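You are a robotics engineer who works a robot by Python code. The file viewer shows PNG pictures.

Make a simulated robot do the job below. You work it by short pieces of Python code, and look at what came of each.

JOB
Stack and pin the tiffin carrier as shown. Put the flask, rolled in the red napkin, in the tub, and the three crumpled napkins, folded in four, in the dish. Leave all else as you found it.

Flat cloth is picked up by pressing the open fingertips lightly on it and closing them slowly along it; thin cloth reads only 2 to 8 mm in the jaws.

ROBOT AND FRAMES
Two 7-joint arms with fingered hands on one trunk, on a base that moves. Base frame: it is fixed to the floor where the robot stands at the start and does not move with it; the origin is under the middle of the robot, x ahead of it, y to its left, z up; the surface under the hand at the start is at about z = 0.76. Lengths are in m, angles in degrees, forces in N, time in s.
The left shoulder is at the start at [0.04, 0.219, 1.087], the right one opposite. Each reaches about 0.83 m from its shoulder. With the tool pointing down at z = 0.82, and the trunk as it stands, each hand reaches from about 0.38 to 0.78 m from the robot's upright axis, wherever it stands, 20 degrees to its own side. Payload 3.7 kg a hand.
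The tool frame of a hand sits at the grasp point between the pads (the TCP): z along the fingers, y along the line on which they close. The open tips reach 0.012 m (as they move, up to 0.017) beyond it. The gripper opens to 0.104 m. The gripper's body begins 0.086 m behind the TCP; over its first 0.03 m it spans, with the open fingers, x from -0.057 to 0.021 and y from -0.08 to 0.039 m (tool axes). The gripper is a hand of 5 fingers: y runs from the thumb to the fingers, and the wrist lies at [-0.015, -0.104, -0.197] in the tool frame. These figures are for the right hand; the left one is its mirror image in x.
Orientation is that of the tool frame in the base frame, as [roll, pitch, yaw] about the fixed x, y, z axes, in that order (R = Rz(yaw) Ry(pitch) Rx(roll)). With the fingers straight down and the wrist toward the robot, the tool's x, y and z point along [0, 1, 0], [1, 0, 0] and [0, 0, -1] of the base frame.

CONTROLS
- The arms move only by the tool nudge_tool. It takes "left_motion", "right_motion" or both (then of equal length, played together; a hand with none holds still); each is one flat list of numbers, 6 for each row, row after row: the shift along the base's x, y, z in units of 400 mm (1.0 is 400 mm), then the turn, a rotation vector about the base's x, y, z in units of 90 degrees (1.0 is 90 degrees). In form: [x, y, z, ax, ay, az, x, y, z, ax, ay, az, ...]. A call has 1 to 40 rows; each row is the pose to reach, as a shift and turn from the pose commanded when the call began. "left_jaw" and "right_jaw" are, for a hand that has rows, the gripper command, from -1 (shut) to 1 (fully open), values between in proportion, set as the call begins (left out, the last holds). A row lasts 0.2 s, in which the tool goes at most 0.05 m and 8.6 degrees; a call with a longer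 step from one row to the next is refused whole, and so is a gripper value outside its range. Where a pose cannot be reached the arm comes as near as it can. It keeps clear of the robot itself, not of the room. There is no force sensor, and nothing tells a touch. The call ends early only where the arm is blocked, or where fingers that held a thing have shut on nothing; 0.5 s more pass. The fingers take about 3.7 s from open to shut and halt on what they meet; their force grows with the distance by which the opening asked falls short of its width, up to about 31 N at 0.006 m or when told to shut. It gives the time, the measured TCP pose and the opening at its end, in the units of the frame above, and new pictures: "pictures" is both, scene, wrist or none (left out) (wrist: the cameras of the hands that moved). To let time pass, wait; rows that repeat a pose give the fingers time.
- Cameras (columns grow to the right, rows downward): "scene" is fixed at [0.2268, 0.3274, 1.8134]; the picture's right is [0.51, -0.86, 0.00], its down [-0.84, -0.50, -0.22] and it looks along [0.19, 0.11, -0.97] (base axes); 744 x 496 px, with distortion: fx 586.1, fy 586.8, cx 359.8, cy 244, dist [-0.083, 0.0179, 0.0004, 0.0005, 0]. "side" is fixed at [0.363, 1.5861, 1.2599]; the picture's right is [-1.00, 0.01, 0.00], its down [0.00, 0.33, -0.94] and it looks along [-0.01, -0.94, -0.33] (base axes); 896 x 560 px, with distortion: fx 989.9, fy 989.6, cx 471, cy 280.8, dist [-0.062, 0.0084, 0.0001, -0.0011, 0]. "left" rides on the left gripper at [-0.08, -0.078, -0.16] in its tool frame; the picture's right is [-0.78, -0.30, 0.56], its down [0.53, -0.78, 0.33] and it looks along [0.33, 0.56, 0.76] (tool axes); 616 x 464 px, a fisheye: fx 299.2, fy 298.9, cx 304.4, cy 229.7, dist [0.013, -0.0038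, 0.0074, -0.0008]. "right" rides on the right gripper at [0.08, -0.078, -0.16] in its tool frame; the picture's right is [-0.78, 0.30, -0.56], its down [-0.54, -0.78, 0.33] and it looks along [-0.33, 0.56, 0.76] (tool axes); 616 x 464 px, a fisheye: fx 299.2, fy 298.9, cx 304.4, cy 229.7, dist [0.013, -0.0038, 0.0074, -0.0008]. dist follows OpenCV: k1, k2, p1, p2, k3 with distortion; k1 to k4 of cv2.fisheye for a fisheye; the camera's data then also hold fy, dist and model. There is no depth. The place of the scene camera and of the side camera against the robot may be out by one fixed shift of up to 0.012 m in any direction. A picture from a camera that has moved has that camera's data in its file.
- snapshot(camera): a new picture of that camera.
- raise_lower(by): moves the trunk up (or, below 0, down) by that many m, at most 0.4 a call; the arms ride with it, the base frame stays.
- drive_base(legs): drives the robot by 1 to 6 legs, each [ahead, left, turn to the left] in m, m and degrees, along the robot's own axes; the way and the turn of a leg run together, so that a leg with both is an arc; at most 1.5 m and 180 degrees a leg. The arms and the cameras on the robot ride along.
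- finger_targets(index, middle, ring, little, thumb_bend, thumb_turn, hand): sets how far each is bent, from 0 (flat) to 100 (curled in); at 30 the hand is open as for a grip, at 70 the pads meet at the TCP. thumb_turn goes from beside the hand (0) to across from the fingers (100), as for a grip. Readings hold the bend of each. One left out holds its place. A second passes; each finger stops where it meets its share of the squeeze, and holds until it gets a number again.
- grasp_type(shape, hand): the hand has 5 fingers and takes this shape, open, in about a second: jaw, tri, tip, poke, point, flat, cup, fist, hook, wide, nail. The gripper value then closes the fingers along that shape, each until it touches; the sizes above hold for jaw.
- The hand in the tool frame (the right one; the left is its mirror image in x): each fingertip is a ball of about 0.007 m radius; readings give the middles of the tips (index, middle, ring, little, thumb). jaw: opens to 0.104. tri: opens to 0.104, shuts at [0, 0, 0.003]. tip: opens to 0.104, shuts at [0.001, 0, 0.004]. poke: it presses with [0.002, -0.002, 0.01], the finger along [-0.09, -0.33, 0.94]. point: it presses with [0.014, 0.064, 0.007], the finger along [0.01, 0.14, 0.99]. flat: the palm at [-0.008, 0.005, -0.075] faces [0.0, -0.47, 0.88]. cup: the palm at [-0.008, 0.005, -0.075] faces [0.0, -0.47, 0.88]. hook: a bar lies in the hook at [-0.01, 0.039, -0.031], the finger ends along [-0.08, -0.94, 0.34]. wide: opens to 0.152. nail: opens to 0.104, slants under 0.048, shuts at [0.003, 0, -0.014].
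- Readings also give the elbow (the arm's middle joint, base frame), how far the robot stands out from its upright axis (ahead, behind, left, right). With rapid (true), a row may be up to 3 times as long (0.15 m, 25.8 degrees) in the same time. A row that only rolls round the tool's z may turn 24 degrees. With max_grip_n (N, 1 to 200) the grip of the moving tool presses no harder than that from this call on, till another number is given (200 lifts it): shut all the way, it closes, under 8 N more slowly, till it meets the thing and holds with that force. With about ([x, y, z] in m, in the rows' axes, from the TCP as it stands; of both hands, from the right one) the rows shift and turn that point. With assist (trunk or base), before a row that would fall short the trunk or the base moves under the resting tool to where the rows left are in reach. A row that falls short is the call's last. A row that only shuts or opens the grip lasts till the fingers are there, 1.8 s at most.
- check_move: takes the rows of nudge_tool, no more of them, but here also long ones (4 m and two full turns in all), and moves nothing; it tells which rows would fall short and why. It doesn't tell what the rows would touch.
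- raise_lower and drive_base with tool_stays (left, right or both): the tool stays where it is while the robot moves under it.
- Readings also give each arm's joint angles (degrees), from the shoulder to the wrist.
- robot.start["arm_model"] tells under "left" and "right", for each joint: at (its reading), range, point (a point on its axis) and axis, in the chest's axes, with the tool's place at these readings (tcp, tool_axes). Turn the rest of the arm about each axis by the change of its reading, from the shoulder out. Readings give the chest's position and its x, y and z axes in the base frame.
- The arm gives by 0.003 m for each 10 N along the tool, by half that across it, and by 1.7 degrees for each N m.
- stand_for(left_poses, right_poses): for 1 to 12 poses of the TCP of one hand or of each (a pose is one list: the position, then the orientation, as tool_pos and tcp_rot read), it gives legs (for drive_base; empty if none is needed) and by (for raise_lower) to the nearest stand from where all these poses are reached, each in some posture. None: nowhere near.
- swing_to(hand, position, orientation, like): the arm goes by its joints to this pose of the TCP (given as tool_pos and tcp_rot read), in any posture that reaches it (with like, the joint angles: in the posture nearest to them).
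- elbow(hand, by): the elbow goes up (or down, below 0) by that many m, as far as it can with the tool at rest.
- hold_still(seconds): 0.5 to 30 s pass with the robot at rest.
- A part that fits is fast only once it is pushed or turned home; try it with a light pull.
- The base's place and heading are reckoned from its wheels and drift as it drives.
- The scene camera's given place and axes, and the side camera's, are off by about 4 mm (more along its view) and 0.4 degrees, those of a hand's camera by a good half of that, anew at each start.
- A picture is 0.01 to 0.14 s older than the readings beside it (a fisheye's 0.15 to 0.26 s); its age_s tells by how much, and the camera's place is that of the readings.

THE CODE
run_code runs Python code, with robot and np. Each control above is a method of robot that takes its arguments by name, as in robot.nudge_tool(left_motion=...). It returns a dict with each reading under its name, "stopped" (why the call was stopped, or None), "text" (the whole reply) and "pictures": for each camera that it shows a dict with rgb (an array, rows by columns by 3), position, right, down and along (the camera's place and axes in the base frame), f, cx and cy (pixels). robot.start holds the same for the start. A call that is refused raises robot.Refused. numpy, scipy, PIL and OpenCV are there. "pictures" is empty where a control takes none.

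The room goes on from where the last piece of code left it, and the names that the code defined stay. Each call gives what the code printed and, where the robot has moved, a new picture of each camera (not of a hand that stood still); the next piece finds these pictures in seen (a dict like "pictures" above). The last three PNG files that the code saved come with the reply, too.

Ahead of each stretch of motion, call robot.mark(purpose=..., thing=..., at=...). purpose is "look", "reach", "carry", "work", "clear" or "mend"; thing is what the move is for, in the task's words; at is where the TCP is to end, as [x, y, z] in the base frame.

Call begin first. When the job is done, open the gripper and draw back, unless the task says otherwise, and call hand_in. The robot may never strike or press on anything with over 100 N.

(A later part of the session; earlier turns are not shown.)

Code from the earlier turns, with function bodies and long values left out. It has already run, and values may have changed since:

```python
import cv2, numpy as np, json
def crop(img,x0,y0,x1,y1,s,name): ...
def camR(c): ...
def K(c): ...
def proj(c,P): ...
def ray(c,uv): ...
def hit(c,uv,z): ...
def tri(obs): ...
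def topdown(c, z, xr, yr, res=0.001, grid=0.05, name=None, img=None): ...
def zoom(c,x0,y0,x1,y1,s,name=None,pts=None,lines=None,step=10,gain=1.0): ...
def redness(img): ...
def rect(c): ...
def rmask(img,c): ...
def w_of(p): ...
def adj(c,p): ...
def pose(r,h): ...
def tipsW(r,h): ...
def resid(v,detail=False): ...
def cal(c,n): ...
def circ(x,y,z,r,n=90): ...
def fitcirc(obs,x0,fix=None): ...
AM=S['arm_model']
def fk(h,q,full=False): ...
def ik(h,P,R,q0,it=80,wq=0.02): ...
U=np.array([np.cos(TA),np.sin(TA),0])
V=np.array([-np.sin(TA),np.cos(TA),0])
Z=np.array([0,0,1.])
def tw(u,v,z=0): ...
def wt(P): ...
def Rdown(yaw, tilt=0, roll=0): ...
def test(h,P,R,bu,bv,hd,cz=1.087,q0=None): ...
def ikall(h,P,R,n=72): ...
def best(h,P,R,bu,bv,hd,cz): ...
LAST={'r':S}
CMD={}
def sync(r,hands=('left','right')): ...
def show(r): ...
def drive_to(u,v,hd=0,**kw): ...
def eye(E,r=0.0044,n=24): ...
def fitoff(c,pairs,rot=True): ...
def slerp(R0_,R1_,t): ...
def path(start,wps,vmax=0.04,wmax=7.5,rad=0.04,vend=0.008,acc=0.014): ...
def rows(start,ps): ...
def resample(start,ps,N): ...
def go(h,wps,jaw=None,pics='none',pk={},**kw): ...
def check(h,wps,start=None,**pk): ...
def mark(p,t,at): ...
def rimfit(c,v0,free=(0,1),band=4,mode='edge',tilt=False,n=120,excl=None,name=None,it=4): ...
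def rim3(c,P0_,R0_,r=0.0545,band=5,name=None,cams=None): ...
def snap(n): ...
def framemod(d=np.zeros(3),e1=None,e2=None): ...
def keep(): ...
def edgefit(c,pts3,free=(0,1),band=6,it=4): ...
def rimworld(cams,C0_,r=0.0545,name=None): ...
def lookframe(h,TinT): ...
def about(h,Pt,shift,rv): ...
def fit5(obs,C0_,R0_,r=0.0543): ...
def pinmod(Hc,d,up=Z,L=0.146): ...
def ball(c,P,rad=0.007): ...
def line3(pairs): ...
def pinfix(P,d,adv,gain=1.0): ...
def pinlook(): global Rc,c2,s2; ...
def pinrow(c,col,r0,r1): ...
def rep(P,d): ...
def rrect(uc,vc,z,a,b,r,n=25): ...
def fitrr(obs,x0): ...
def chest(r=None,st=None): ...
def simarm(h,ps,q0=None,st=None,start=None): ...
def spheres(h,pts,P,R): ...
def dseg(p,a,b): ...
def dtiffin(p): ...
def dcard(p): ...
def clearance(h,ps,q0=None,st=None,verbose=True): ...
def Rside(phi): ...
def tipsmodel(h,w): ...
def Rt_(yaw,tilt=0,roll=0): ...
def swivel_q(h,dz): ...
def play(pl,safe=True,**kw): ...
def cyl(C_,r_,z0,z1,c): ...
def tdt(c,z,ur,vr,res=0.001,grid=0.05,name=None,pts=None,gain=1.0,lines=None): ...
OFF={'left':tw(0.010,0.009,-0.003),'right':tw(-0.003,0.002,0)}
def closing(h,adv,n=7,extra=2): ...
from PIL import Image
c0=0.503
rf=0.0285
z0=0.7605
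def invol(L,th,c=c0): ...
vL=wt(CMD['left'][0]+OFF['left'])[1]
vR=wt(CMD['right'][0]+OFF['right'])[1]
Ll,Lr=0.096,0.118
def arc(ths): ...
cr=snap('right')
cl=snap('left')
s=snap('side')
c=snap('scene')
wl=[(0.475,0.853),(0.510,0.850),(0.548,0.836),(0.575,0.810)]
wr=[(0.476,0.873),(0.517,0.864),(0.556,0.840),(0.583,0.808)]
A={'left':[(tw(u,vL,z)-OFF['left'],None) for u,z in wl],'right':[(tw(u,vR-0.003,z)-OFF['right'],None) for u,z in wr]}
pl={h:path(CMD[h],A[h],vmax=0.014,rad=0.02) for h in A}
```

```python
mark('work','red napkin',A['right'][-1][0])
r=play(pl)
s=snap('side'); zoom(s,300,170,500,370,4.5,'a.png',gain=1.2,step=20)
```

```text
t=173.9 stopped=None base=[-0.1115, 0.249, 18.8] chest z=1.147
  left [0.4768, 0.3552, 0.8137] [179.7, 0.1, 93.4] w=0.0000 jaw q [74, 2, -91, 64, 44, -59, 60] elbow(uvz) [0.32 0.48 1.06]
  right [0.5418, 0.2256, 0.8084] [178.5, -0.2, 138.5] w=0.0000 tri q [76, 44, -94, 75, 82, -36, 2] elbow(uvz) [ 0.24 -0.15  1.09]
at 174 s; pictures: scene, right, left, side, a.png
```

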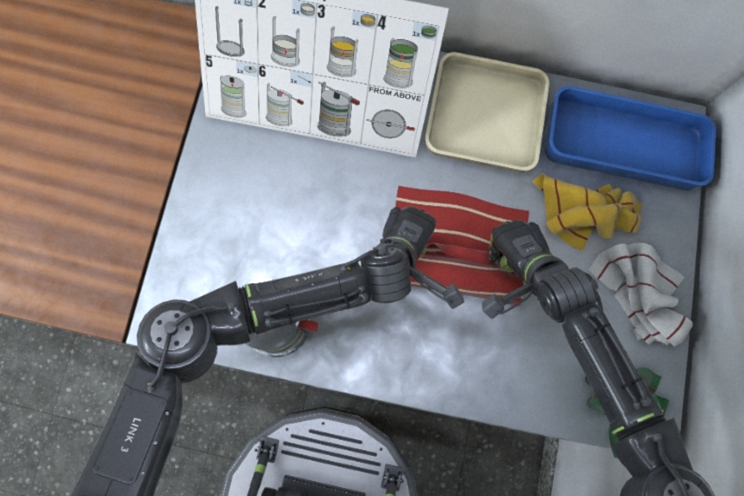

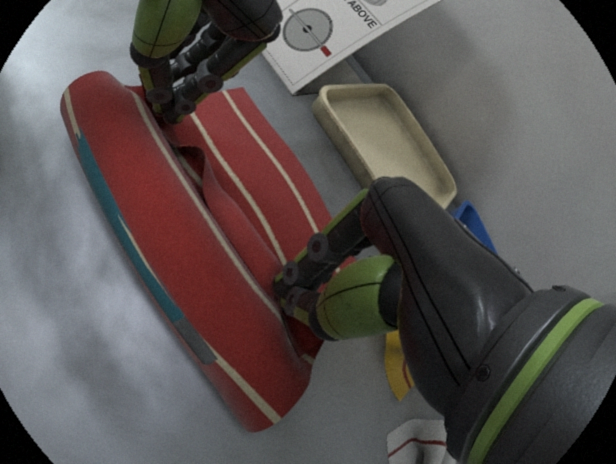

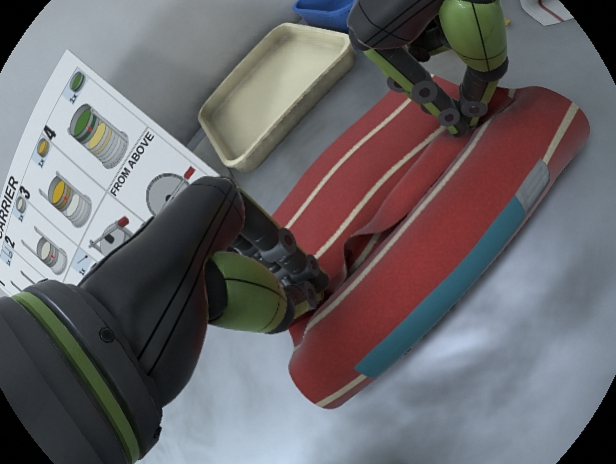

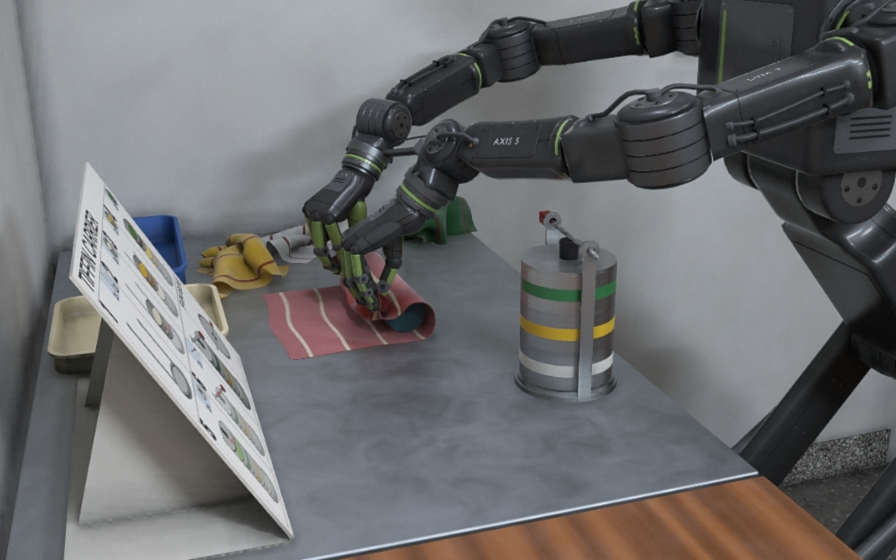

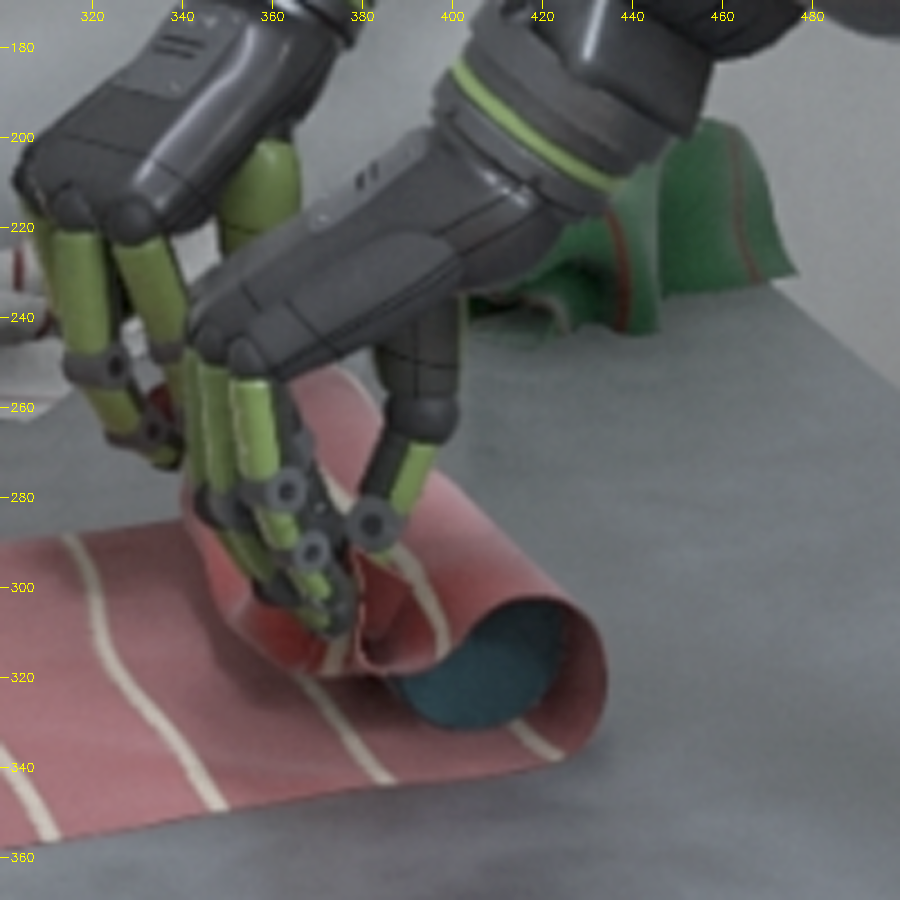

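```python
pl={}
for h in ('left','right'):
    P,R=CMD[h]
    a=[(P+U*0.018*k/7-Z*0.002*min(k,3)/3,R) for k in range(1,8)]
    b=path(a[-1],[(P+U*0.035+Z*0.004,None,0.008),(P+U*0.04+Z*0.07,None,0.02)],rad=0.015)
    pl[h]=a+b
    print(h,len(pl[h]),clearance(h,pl[h],verbose=False)[0])
mark('clear','red napkin',pl['right'][-1][0])
r=play(pl,jaw={'left':0.04/0.052-1,'right':0.04/0.052-1})
s=snap('side'); zoom(s,300,170,500,370,4.5,'a.png',gain=1.2,step=20)
```

```text
left 14 {'tiffin': (0.035, 'fore', 2), 'wall': (0.46, 'cam', 0), 'card': (0.15, 'knuckle', 9), 'table': (0.1, 'knuckle', 2)}
right 14 {'tiffin': (0.236, 'cam', 0), 'wall': (0.13, 'elbow', 0), 'card': (0.208, 'knuckle', 9), 'table': (0.096, 'knuckle', 6)}
t=178.1 stopped=None base=[-0.1115, 0.249, 18.8] chest z=1.146
  left [0.5155, 0.368, 0.8843] [179.6, -0.1, 93.3] w=0.0391 jaw q [81, -2, -87, 54, 53, -61, 49] elbow(uvz) [0.32 0.46 1.1 ]
  right [0.5796, 0.2384, 0.8797] [178.4, -0.1, 138.4] w=0.0399 tri q [83, 40, -91, 66, 90, -44, -5] elbow(uvz) [ 0.27 -0.14  1.11]
at 178 s; pictures: scene, right, left, side, a.png
```

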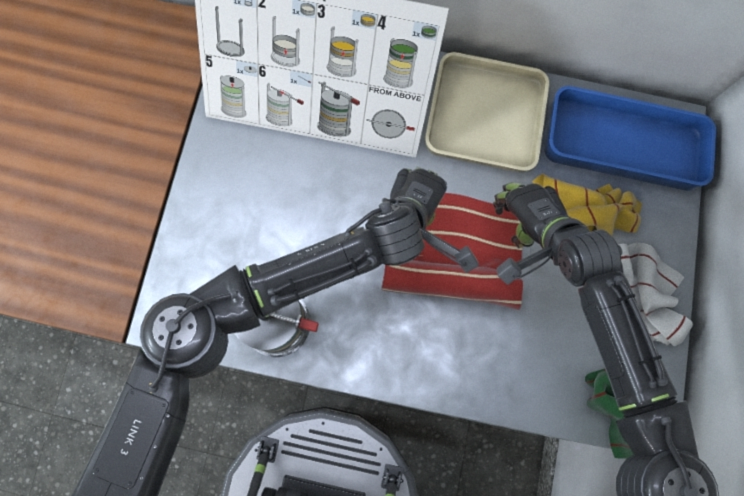

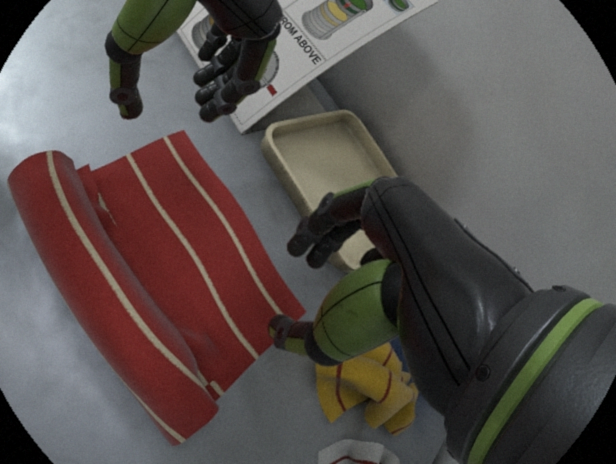

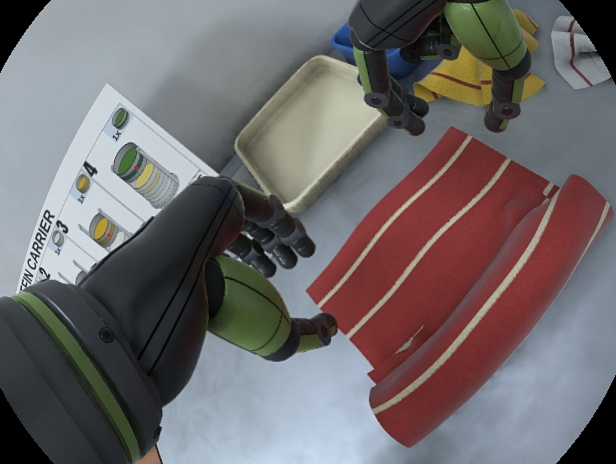

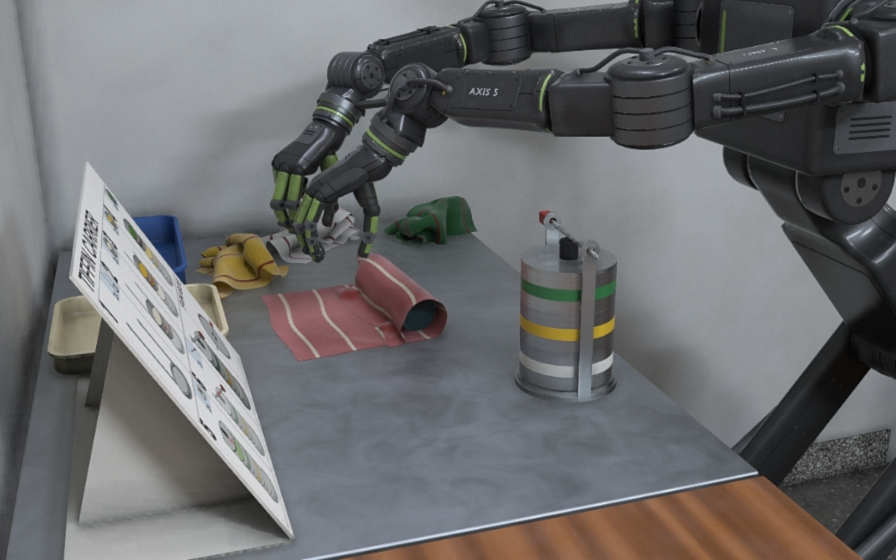

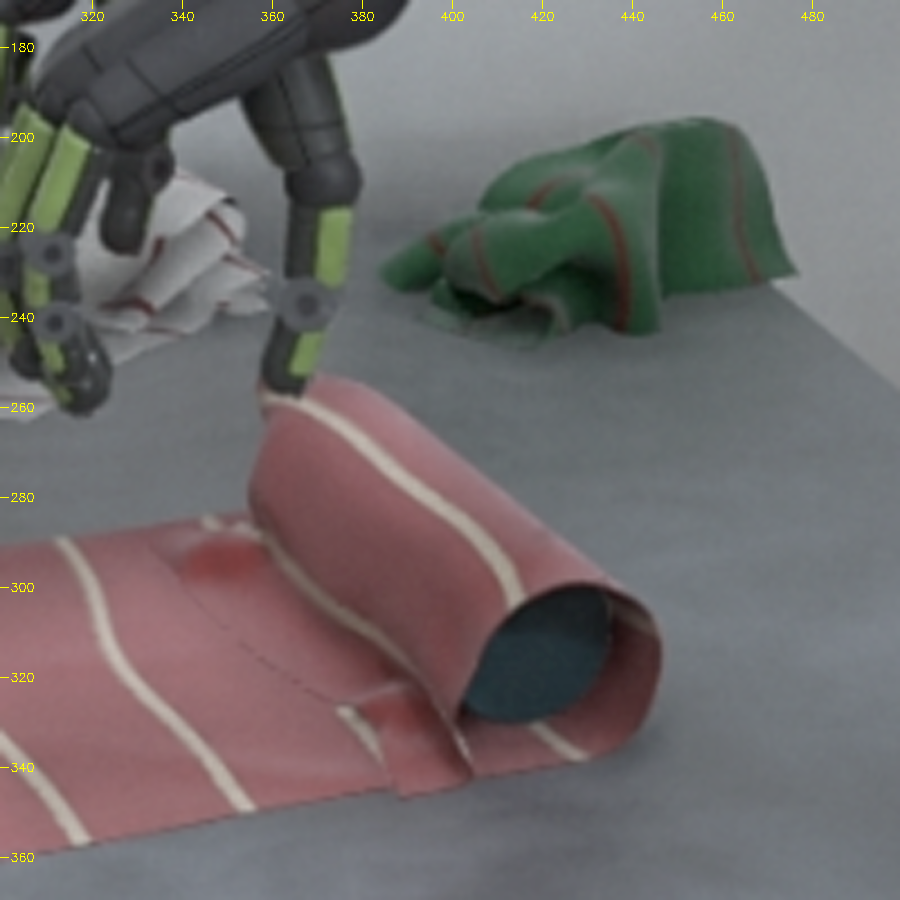

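```python
c=snap('scene'); s=snap('side')
tdt(c,0.79,(0.42,0.80),(-0.08,0.3),0.0005,0.02,'a.png',gain=1.2)
def vplane(c,v,ur,zr,res,name,gain=1.6,grid=0.05):
    us=np.arange(ur[1],ur[0],-res); zs=np.arange(zr[1],zr[0],-res); B,A_=np.meshgrid(zs,us,indexing='ij')
    Pw_=A_[...,None]*U+v*V+B[...,None]*Z; uv=proj(c,Pw_).astype(np.float32)
    out=cv2.remap(c['rgb'],uv[...,0],uv[...,1],cv2.INTER_CUBIC); out=np.clip(255*(out/255.)**(1/gain),0,255).astype(np.uint8)
    f=lambda u,z:(int(round((ur[1]-u)/res)),int(round((zr[1]-z)/res))); o=out.copy()
    gu=np.arange(np.ceil(ur[0]/grid)*grid,ur[1],grid); gz=np.arange(np.ceil(zr[0]/grid)*grid,zr[1],grid)
    for g_ in gu: cv2.line(o,f(g_,zr[0]),f(g_,zr[1]),(0,255,255),1)
    for g_ in gz: cv2.line(o,f(ur[0],g_),f(ur[1],g_),(0,255,255),1)
    out=cv2.addWeighted(out,0.8,o,0.2,0)
    for g_ in gu: cv2.putText(out,'%.2f'%g_,(f(g_,0)[0]+2,12),0,0.4,(255,255,0),1)
    for g_ in gz: cv2.putText(out,'%.2f'%g_,(2,f(0,g_)[1]-2),0,0.4,(255,255,0),1)
    Image.fromarray(out).save(name)
vplane(s,0.33,(-0.2,0.5),(0.4,1.25),0.001,'b.png')
```

```text
at 178 s; pictures: a.png, b.png
```

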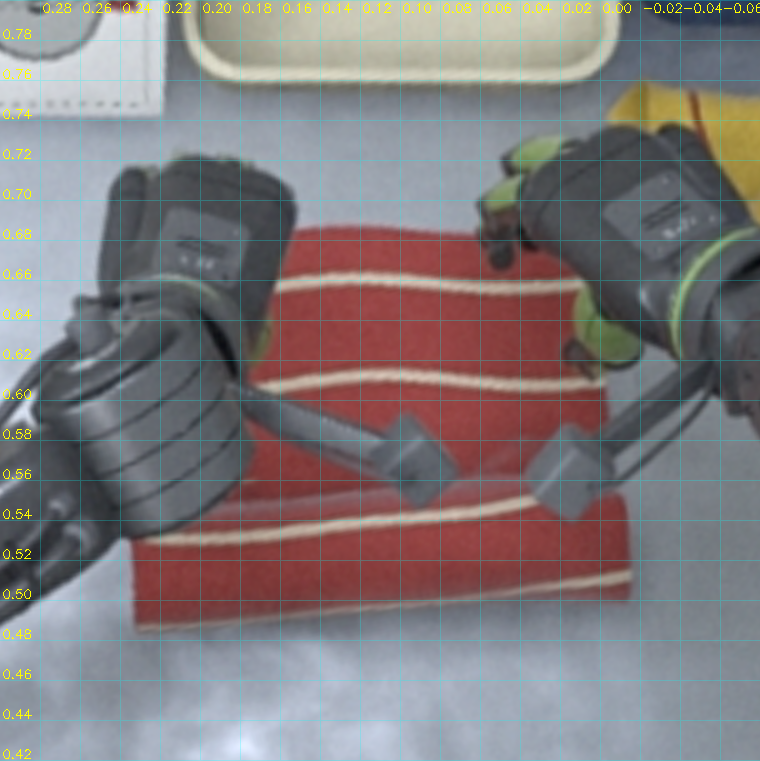

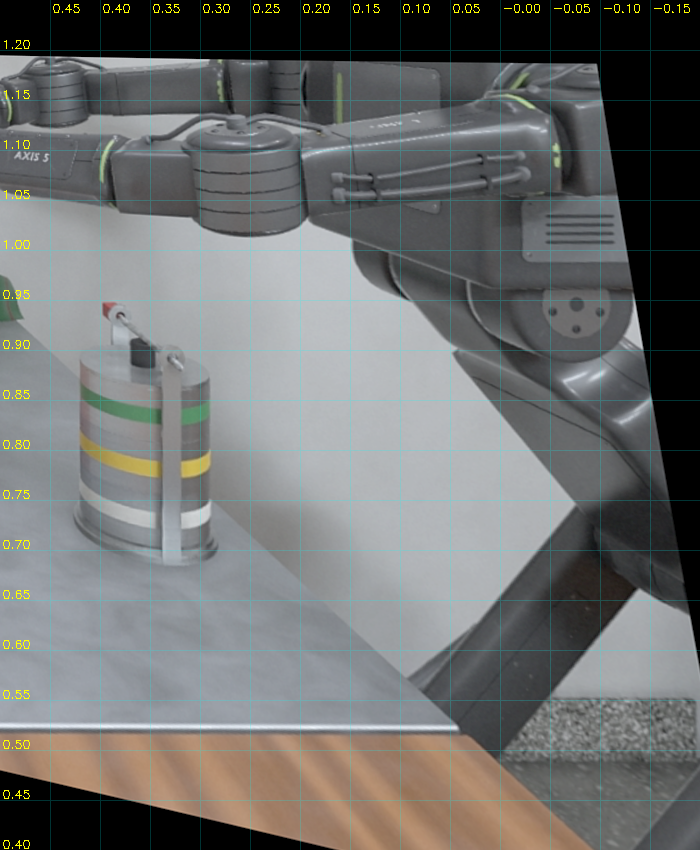

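```python
def flatpose(u,v,zc,yaw=0,tilt=28,a=0.0,x=-0.016):
    """pose that puts the point a (along the fingers) of the flat hand's underside at (u,v,zc)"""
    R=Rt_(yaw,tilt); f=np.array([0,0.883,0.469]); n=np.array([0,-0.469,0.883])
    pt=np.array([x,0,0])+a*f-0.066*n
    return tw(u,v,zc)-R@pt,R
for cz in (1.147,1.09):
  for bu in (-0.03,0.03,0.08,0.13):
    o=[]
    for (u,a) in ((0.525,0.075),(0.615,-0.015),(0.615,0.075),(0.71,-0.02)):
        P,R=flatpose(u,0.112,0.819,0,28,a); m,q,E=best('right',P,R,bu,0.27,0,cz); o.append(round(float(m)))
    P=tw(0.868,-0.179,0.80); o2=[round(float(best('right',P,Rt_(0,t),bu,0.27,0,cz)[0])) for t in (15,25,35)]
    print(cz,bu,o,o2)
print(np.array(AM['right']['range']))
```

```text
1.147 -0.03 [33, 50, 49, 24] [-99, -99, -99]
1.147 0.03 [24, 56, 38, 45] [-99, -99, -99]
1.147 0.08 [18, 45, 29, 52] [-99, -99, -99]
1.147 0.13 [14, 36, 23, 56] [-99, -99, 18]
1.09 -0.03 [24, 54, 41, 38] [-99, -99, -99]
1.09 0.03 [14, 48, 29, 49] [-99, -99, -99]
1.09 0.08 [8, 37, 20, 55] [-99, -99, -99]
1.09 0.13 [3, 27, 13, 48] [-99, 32, 38]
[[ -66.  170.]
 [ -23.  147.]
 [-147.  147.]
 [   2.  144.]
 [-164.  164.]
 [-115.  115.]
 [-172.  172.]]
at 178 s; pictures: none, as the robot has not moved
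```

```python
Pp,Rp=flatpose(0.525,0.112,0.819+0.09,3,28,0.07); Pp=Pp-OFF['right']
Lp=tw(0.45,0.33,1.04)
pl={'left':path(CMD['left'],[(tw(0.56,0.25,0.98),None),(Lp,Rt_(-10,10))],vmax=0.04),
    'right':path(CMD['right'],[(tw(0.53,0.055,0.885),Rt_(17,14)),(Pp,Rp)],vmax=0.025)}
for h in pl: print(len(pl[h])); res,sim=clearance(h,pl[h])
# hand-to-hand distance
def hh(pl):
    N=max(len(p) for p in pl.values()); S_={}
    for h in ('left','right'):
        ps=resample(CMD[h],pl[h],N) if h in pl else [CMD[h]]*N
        S_[h]=[spheres(h,pts,P,R)+[(P,0.03,'tips')] for q,e,pts,P,R in simarm(h,ps)]
    b=(9,)
    for i in range(N):
        for p,r1,n1 in S_['left'][i]:
            for q,r2,n2 in S_['right'][i]:
                d=np.linalg.norm(p-q)-r1-r2
                if d<b[0]: b=(round(float(d),3),n1,n2,i)
    return b
print(hh(pl))
mark('reach','flask in red napkin',Pp)
r=play(pl)
r=robot.grasp_type(shape='flat',hand='right'); LAST['r']=r
T=np.array(r['right_fingertips']); print(T, r['right_bend']); print('a',T@[0,0.883,0.469],'n',T@[0,-0.469,0.883])
```

```text
9
left clear {'tiffin': (0.098, 'elbow', 0), 'wall': (0.469, 'cam', 0), 'card': (0.188, 'knuckle', 0), 'table': (0.186, 'knuckle', 0)} ikerr 0.000 end q [93, 36, -79, 122, 53, -87, 74] elbow [0.28 0.66 1.17]
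9
right clear {'tiffin': (0.12, 'cam', 8), 'wall': (0.074, 'elbow', 4), 'card': (0.241, 'knuckle', 0), 'table': (0.129, 'palm', 8)} ikerr 0.000 end q [56, 50, -91, 125, -10, -73, 91] elbow [ 0.2  -0.18  1.02]
(0.027, 'cam', 'cam', 0)
t=181.0 stopped=None base=[-0.1116, 0.249, 18.8] chest z=1.145
  left [0.3219, 0.4566, 1.0412] [169.8, 0.1, 98.4] w=0.0395 jaw q [93, 35, -78, 121, 53, -88, 74] elbow(uvz) [0.28 0.66 1.16]
  right [0.3948, 0.2602, 0.8449] [151.8, 0.2, 111.5] w=0.0403 tri q [55, 50, -89, 125, -10, -72, 90] elbow(uvz) [ 0.19 -0.18  1.02]
[[ 0.0108  0.0927 -0.0191]
 [-0.01    0.0982 -0.0134]
 [-0.0333  0.093  -0.0188]
 [-0.0563  0.0665 -0.028 ]
 [ 0.0461  0.0534 -0.0458]] [4.0, 5.0, 4.0, 15.0, 33.0, 12.0]
a [0.0729 0.0804 0.0733 0.0456 0.0257] n [-0.0603 -0.0579 -0.0602 -0.0559 -0.0655]
at 182 s; pictures: scene, right, left, side
```

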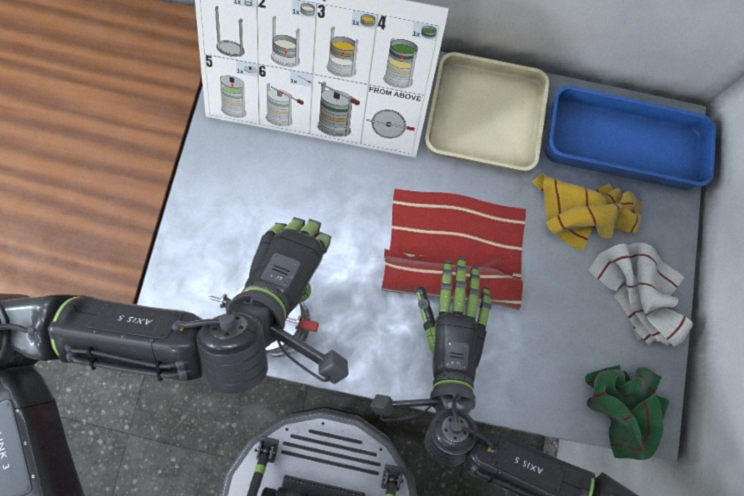

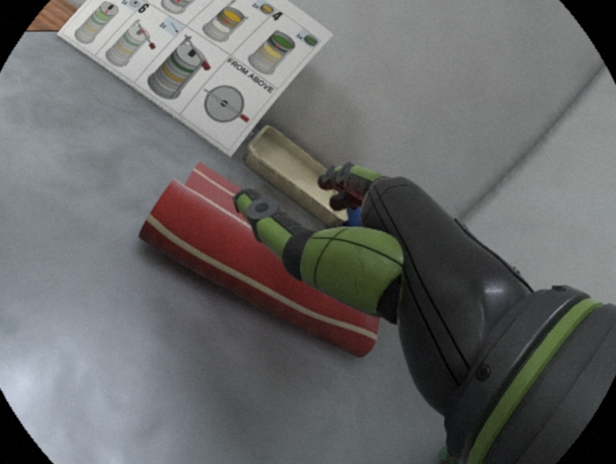

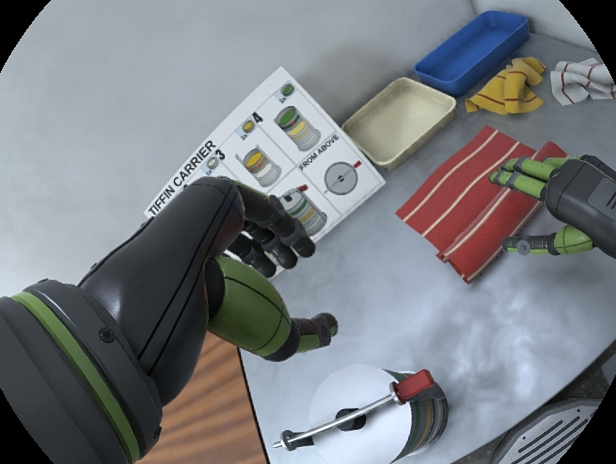

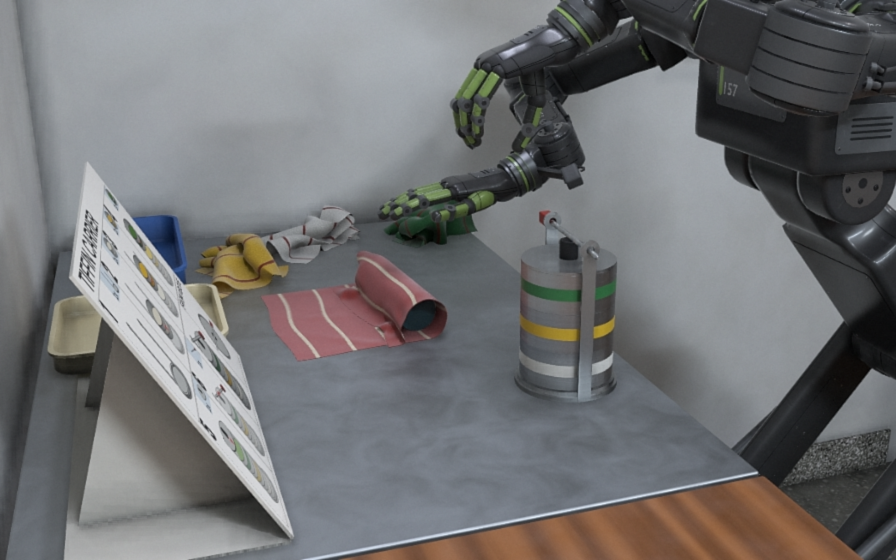

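```python
r=robot.snapshot(camera='side'); print([k for k in r])
if 'right_fingertips' in r:
    LAST['r']=r; T=np.array(r['right_fingertips']); print(T, r['right_bend']); print('a',T@[0,0.883,0.469],'n',T@[0,-0.469,0.883])
    print(np.round([wt(p+OFF['right']) for p in tipsW(r,'right')],4))
s=snap('side'); c=snap('scene')
pts=proj(s,np.array(tipsW(LAST['r'],'right'))+OFF['right'])
zoom(s,340,130,600,360,4,'a.png',gain=1.3,step=20,pts=pts)
vplane(s,0.125,(0.25,0.62),(0.74,1.0),0.0004,'b.png',gain=1.3,grid=0.02)
tdt(c,0.79,(0.36,0.74),(-0.08,0.3),0.0005,0.02,'c.png',gain=1.2)
```

```text
['stopped', 'text', 'taken', 'pictures']
at 182 s; pictures: a.png, b.png, c.png
```

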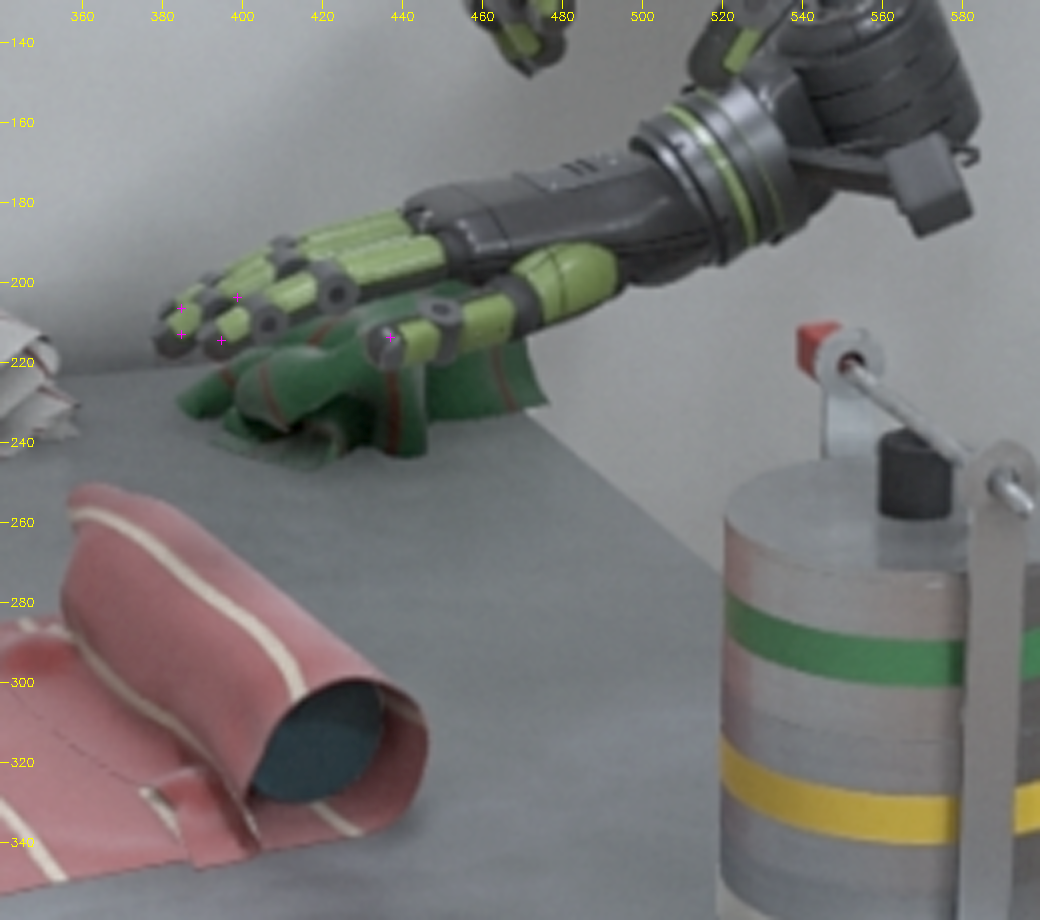

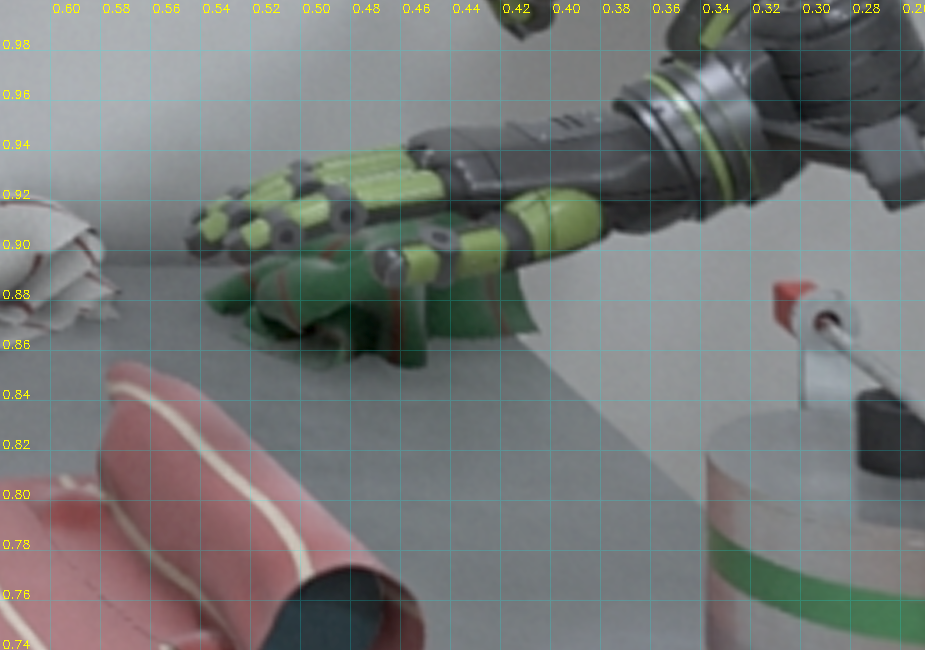

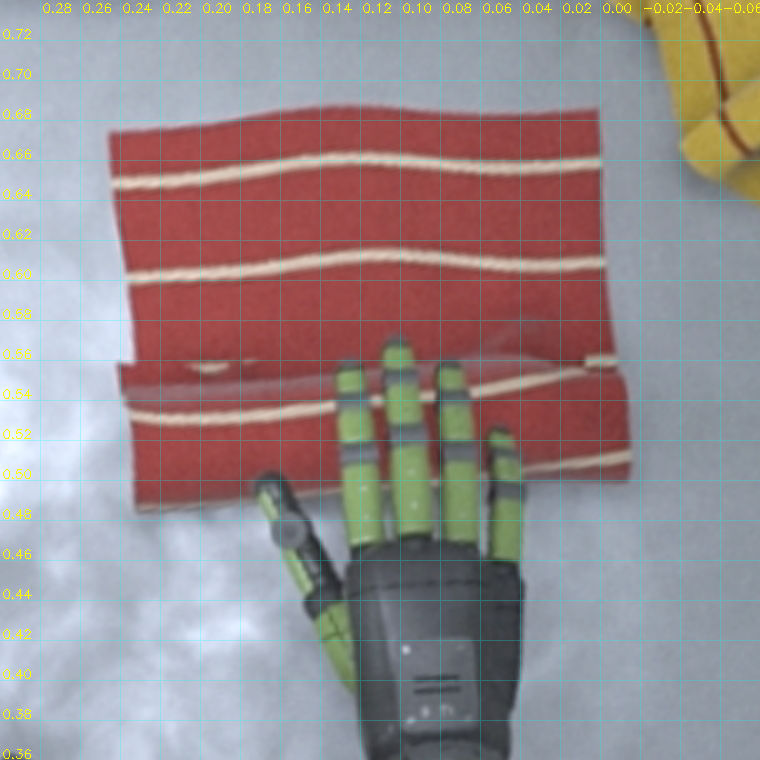

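```python
def fp(u,v,zc,a,yaw=4,tilt=29.5):
    R=Rt_(yaw,tilt); f=np.array([0,0.883,0.469]); n=np.array([0,-0.469,0.883])
    pt=np.array([-0.002,0,0])+a*f-0.057*n
    return tw(u,v,zc)-R@pt-OFF['right'],R
t4=np.tan(np.radians(4)); vv=lambda u:0.112+(u-0.527)*t4
w0=fp(0.527,vv(0.527),0.809,0.066); w1=fp(0.617,vv(0.617),0.812,-0.024)
p=path(CMD['right'],[(w0[0]+Z*0.02,w0[1],0.025,0.01),(w0[0],None,0.006,0.0)],vend=0.003)
clearance('right',p)
mark('work','flask in red napkin',w1[0])
r=play({'right':p})
print(wt(pose(r,'right')[0])-wt(CMD['right'][0]),r['right_bend'])
T=np.array(r['right_fingertips']); print('a',T@[0,0.883,0.469],'n',T@[0,-0.469,0.883]); print(np.round([wt(p+OFF['right']) for p in tipsW(r,'right')],4))
s=snap('side'); zoom(s,320,190,580,380,4,'a.png',gain=1.3,step=20)
```

```text
right clear {'tiffin': (0.122, 'cam', 0), 'wall': (0.104, 'elbow', 0), 'card': (0.307, 'knuckle', 7), 'table': (0.035, 'palm', 7)} ikerr 0.000 end q [46, 48, -92, 110, -25, -62, 101] elbow [ 0.18 -0.17  0.99]
t=183.9 stopped=None base=[-0.1115, 0.249, 18.8] chest z=1.146
  left [0.3217, 0.4566, 1.0414] [169.8, 0.1, 98.4] w=0.0395 jaw q [93, 35, -78, 121, 53, -88, 74] elbow(uvz) [0.28 0.66 1.16]
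  right [0.4074, 0.2493, 0.753] [150.3, 0.1, 112.7] w=0.0000 flat q [46, 48, -92, 110, -26, -61, 101] elbow(uvz) [ 0.17 -0.17  0.99]
[-0.0003  0.0005  0.0027] [0.0, 0.0, 0.0, 0.0, 70.0, 0.0]
a [0.0738 0.0844 0.0748 0.0499 0.0283] n [-0.0672 -0.0664 -0.0672 -0.0669 -0.0682]
[[0.5329 0.1273 0.8223]
 [0.5452 0.1053 0.8219]
 [0.5373 0.0825 0.8225]
 [0.5142 0.058  0.8215]
 [0.4854 0.152  0.822 ]]
at 184 s; pictures: scene, right, side, a.png
```

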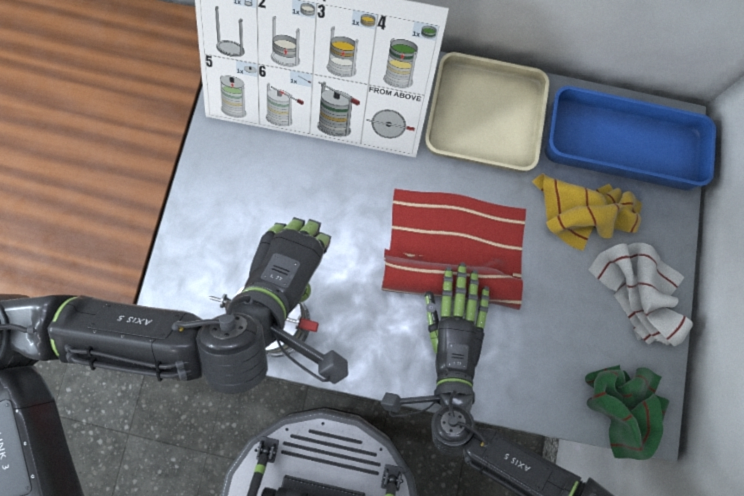

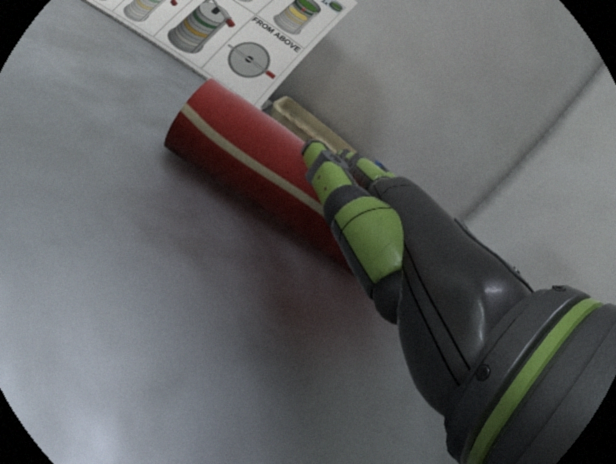

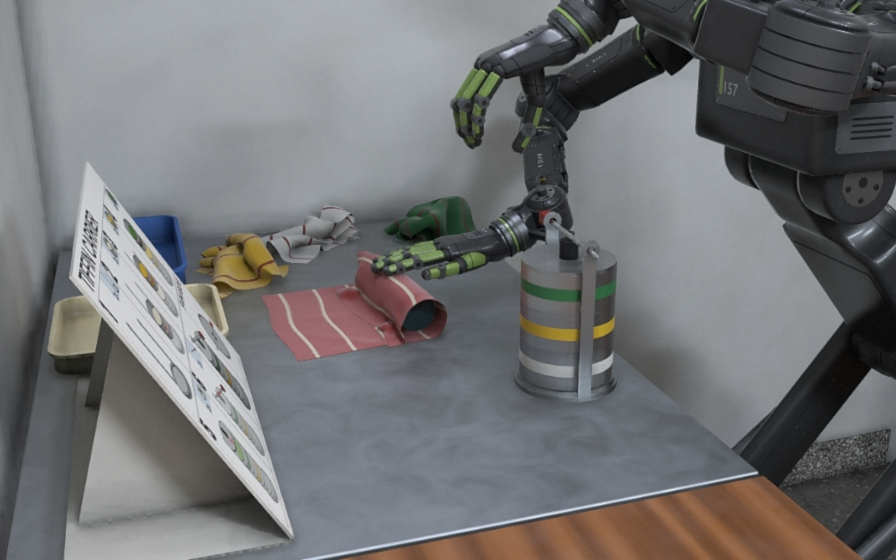

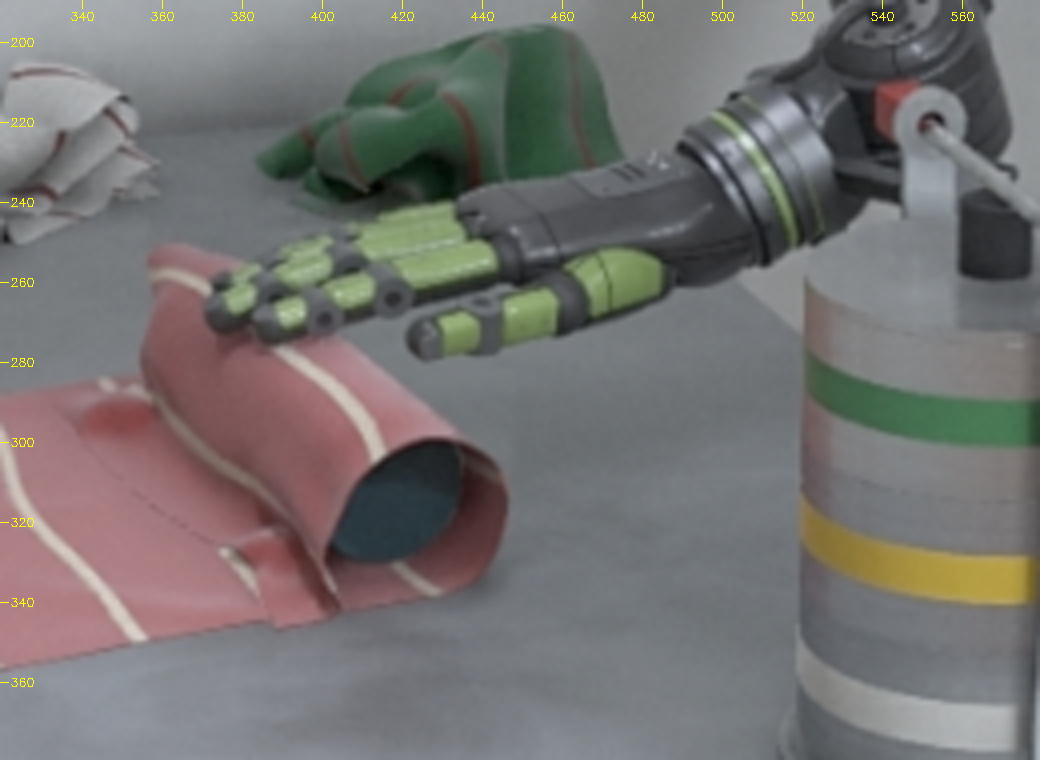

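```python
w0=fp(0.529,vv(0.529),0.805,0.064); w1=fp(0.617,vv(0.617),0.810,-0.024)
p=path(CMD['right'],[(w0[0],None,0.004,0.003),(w1[0],None,0.012)],vend=0.005)
clearance('right',p); print(len(p))
r=play({'right':p})
print(wt(pose(r,'right')[0])-wt(CMD['right'][0]),r['right_bend'])
s=snap('side'); zoom(s,240,190,500,380,4,'a.png',gain=1.3,step=20)
```

```text
right clear {'tiffin': (0.127, 'cam', 8), 'wall': (0.115, 'elbow', 0), 'card': (0.145, 'knuckle', 16), 'table': (0.031, 'palm', 1)} ikerr 0.000 end q [58, 29, -89, 69, -13, -38, 97] elbow [ 0.26 -0.08  0.99]
17
t=187.7 stopped=None base=[-0.1115, 0.249, 18.8] chest z=1.147
  left [0.3214, 0.4569, 1.0414] [169.8, 0.1, 98.4] w=0.0395 jaw q [93, 35, -78, 122, 53, -88, 74] elbow(uvz) [0.28 0.66 1.16]
  right [0.5735, 0.318, 0.7589] [150.8, -0.4, 112.5] w=0.0000 flat q [58, 30, -88, 71, -12, -38, 96] elbow(uvz) [ 0.25 -0.09  1.  ]
[-0.0007  0.0007  0.0052] [0.0, 0.0, 0.0, 0.0, 70.0, 0.0]
at 188 s; pictures: scene, right, side, a.png
```

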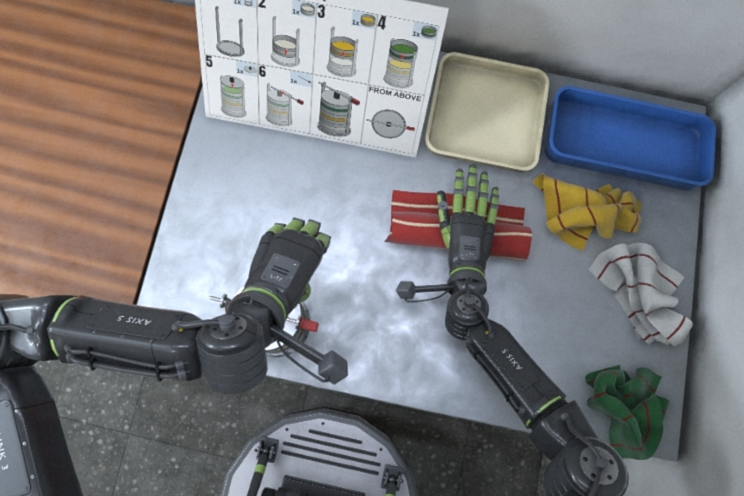

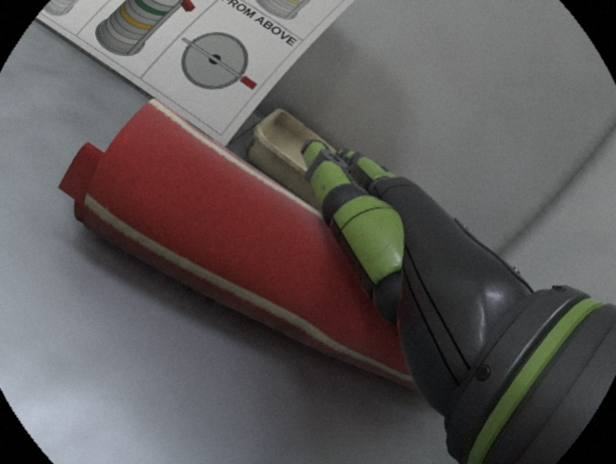

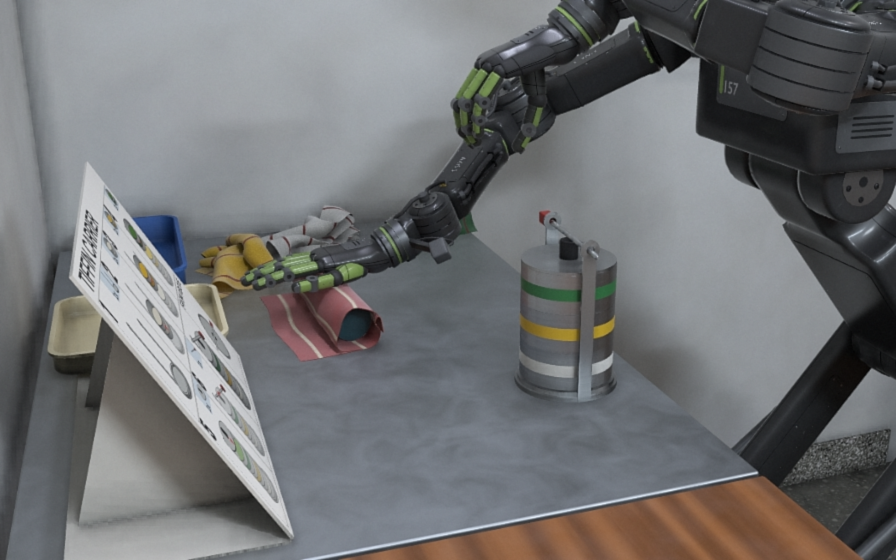

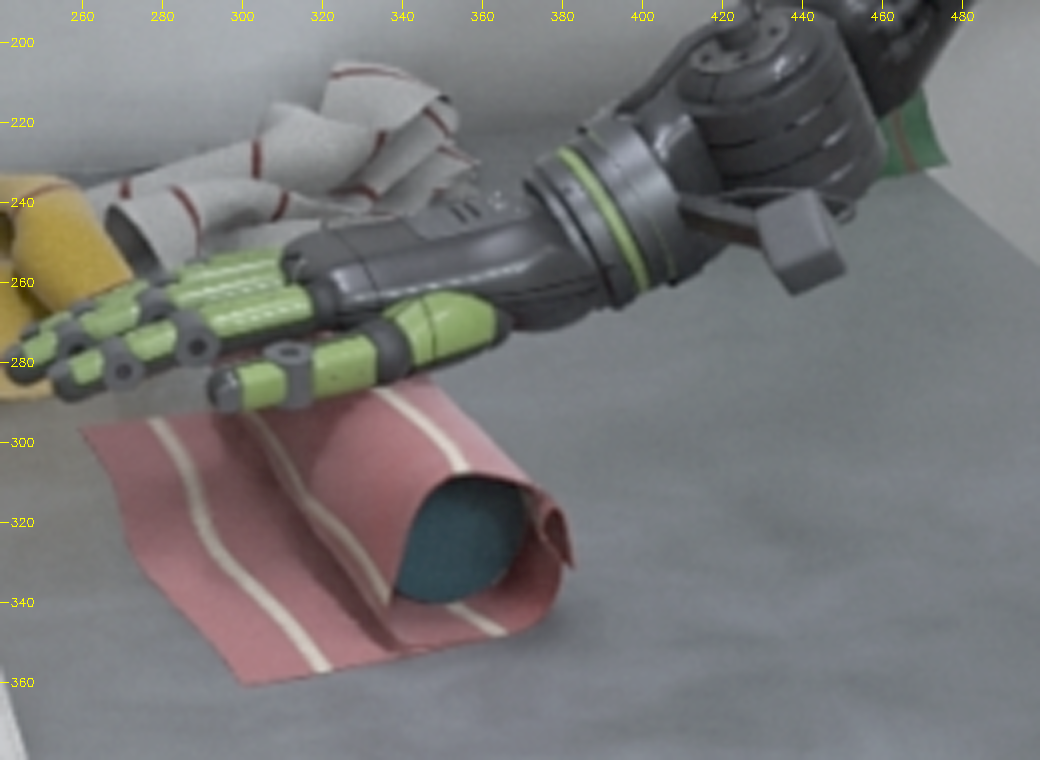

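```python
c=snap('scene'); tdt(c,0.79,(0.50,0.80),(-0.08,0.3),0.0004,0.02,'a.png',gain=1.2)
```

```text
at 188 s; pictures: a.png
```

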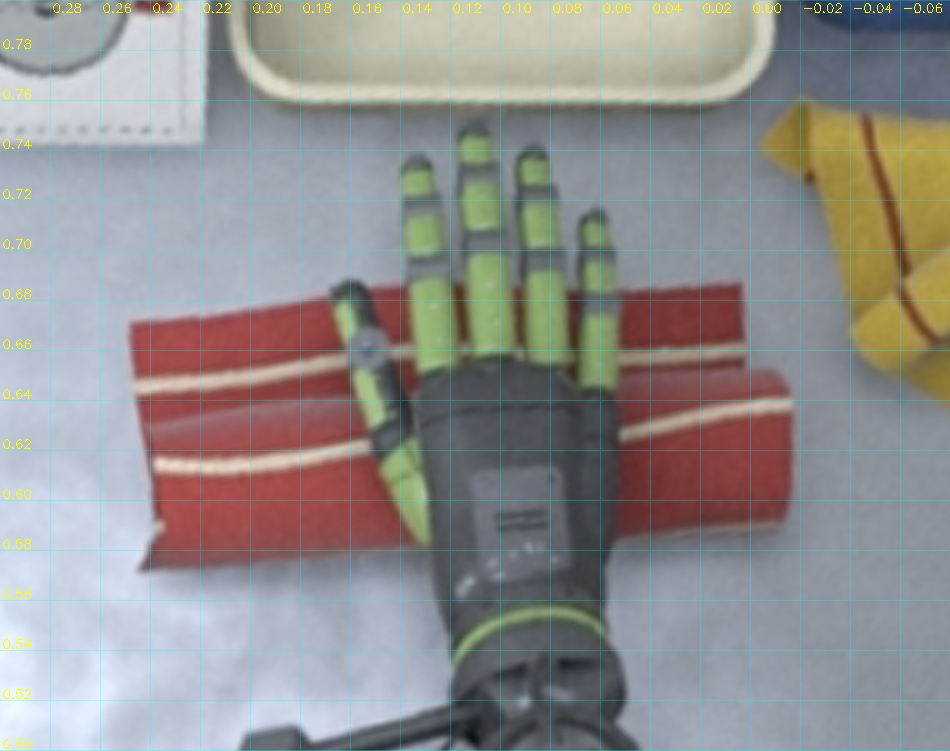

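```python
w2=fp(0.613,vv(0.613),0.807,0.064); w3=fp(0.711,vv(0.711),0.813,-0.034)
P=CMD['right'][0]
p=path(CMD['right'],[(P+Z*0.026,None,0.012,0.012),(w2[0]+Z*0.03,None,0.03,0.012),(w2[0],None,0.007,0.002),(w3[0],None,0.013)],vend=0.005)
clearance('right',p); print(len(p))
mark('work','flask in red napkin',w3[0])
r=play({'right':p})
print(wt(pose(r,'right')[0])-wt(CMD['right'][0]),r['right_bend'])
s=snap('side'); zoom(s,180,190,440,380,4,'a.png',gain=1.3,step=20)
c=snap('scene'); tdt(c,0.79,(0.55,0.85),(-0.08,0.3),0.0004,0.02,'b.png',gain=1.2)
```

```text
right clear {'tiffin': (0.116, 'cam', 5), 'wall': (0.142, 'elbow', 5), 'card': (0.077, 'knuckle', 25), 'table': (0.033, 'palm', 10)} ikerr 0.005 end q [63, -1, -82, 8, -33, -5, 113] elbow [0.3  0.08 1.01]
26
t=193.7 stopped=None base=[-0.1115, 0.249, 18.8] chest z=1.146
  left [0.3213, 0.4578, 1.0413] [169.7, 0.2, 98.4] w=0.0395 jaw q [93, 35, -78, 122, 53, -88, 74] elbow(uvz) [0.28 0.66 1.16]
  right [0.6696, 0.3588, 0.7589] [150.4, -0.1, 112.3] w=0.0000 flat q [64, -1, -81, 8, -32, -5, 112] elbow(uvz) [0.3  0.08 1.01]
[-0.0007  0.0018  0.002 ] [0.0, 0.0, 0.0, 0.0, 70.0, 0.0]
at 194 s; pictures: scene, right, side, a.png, b.png
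```

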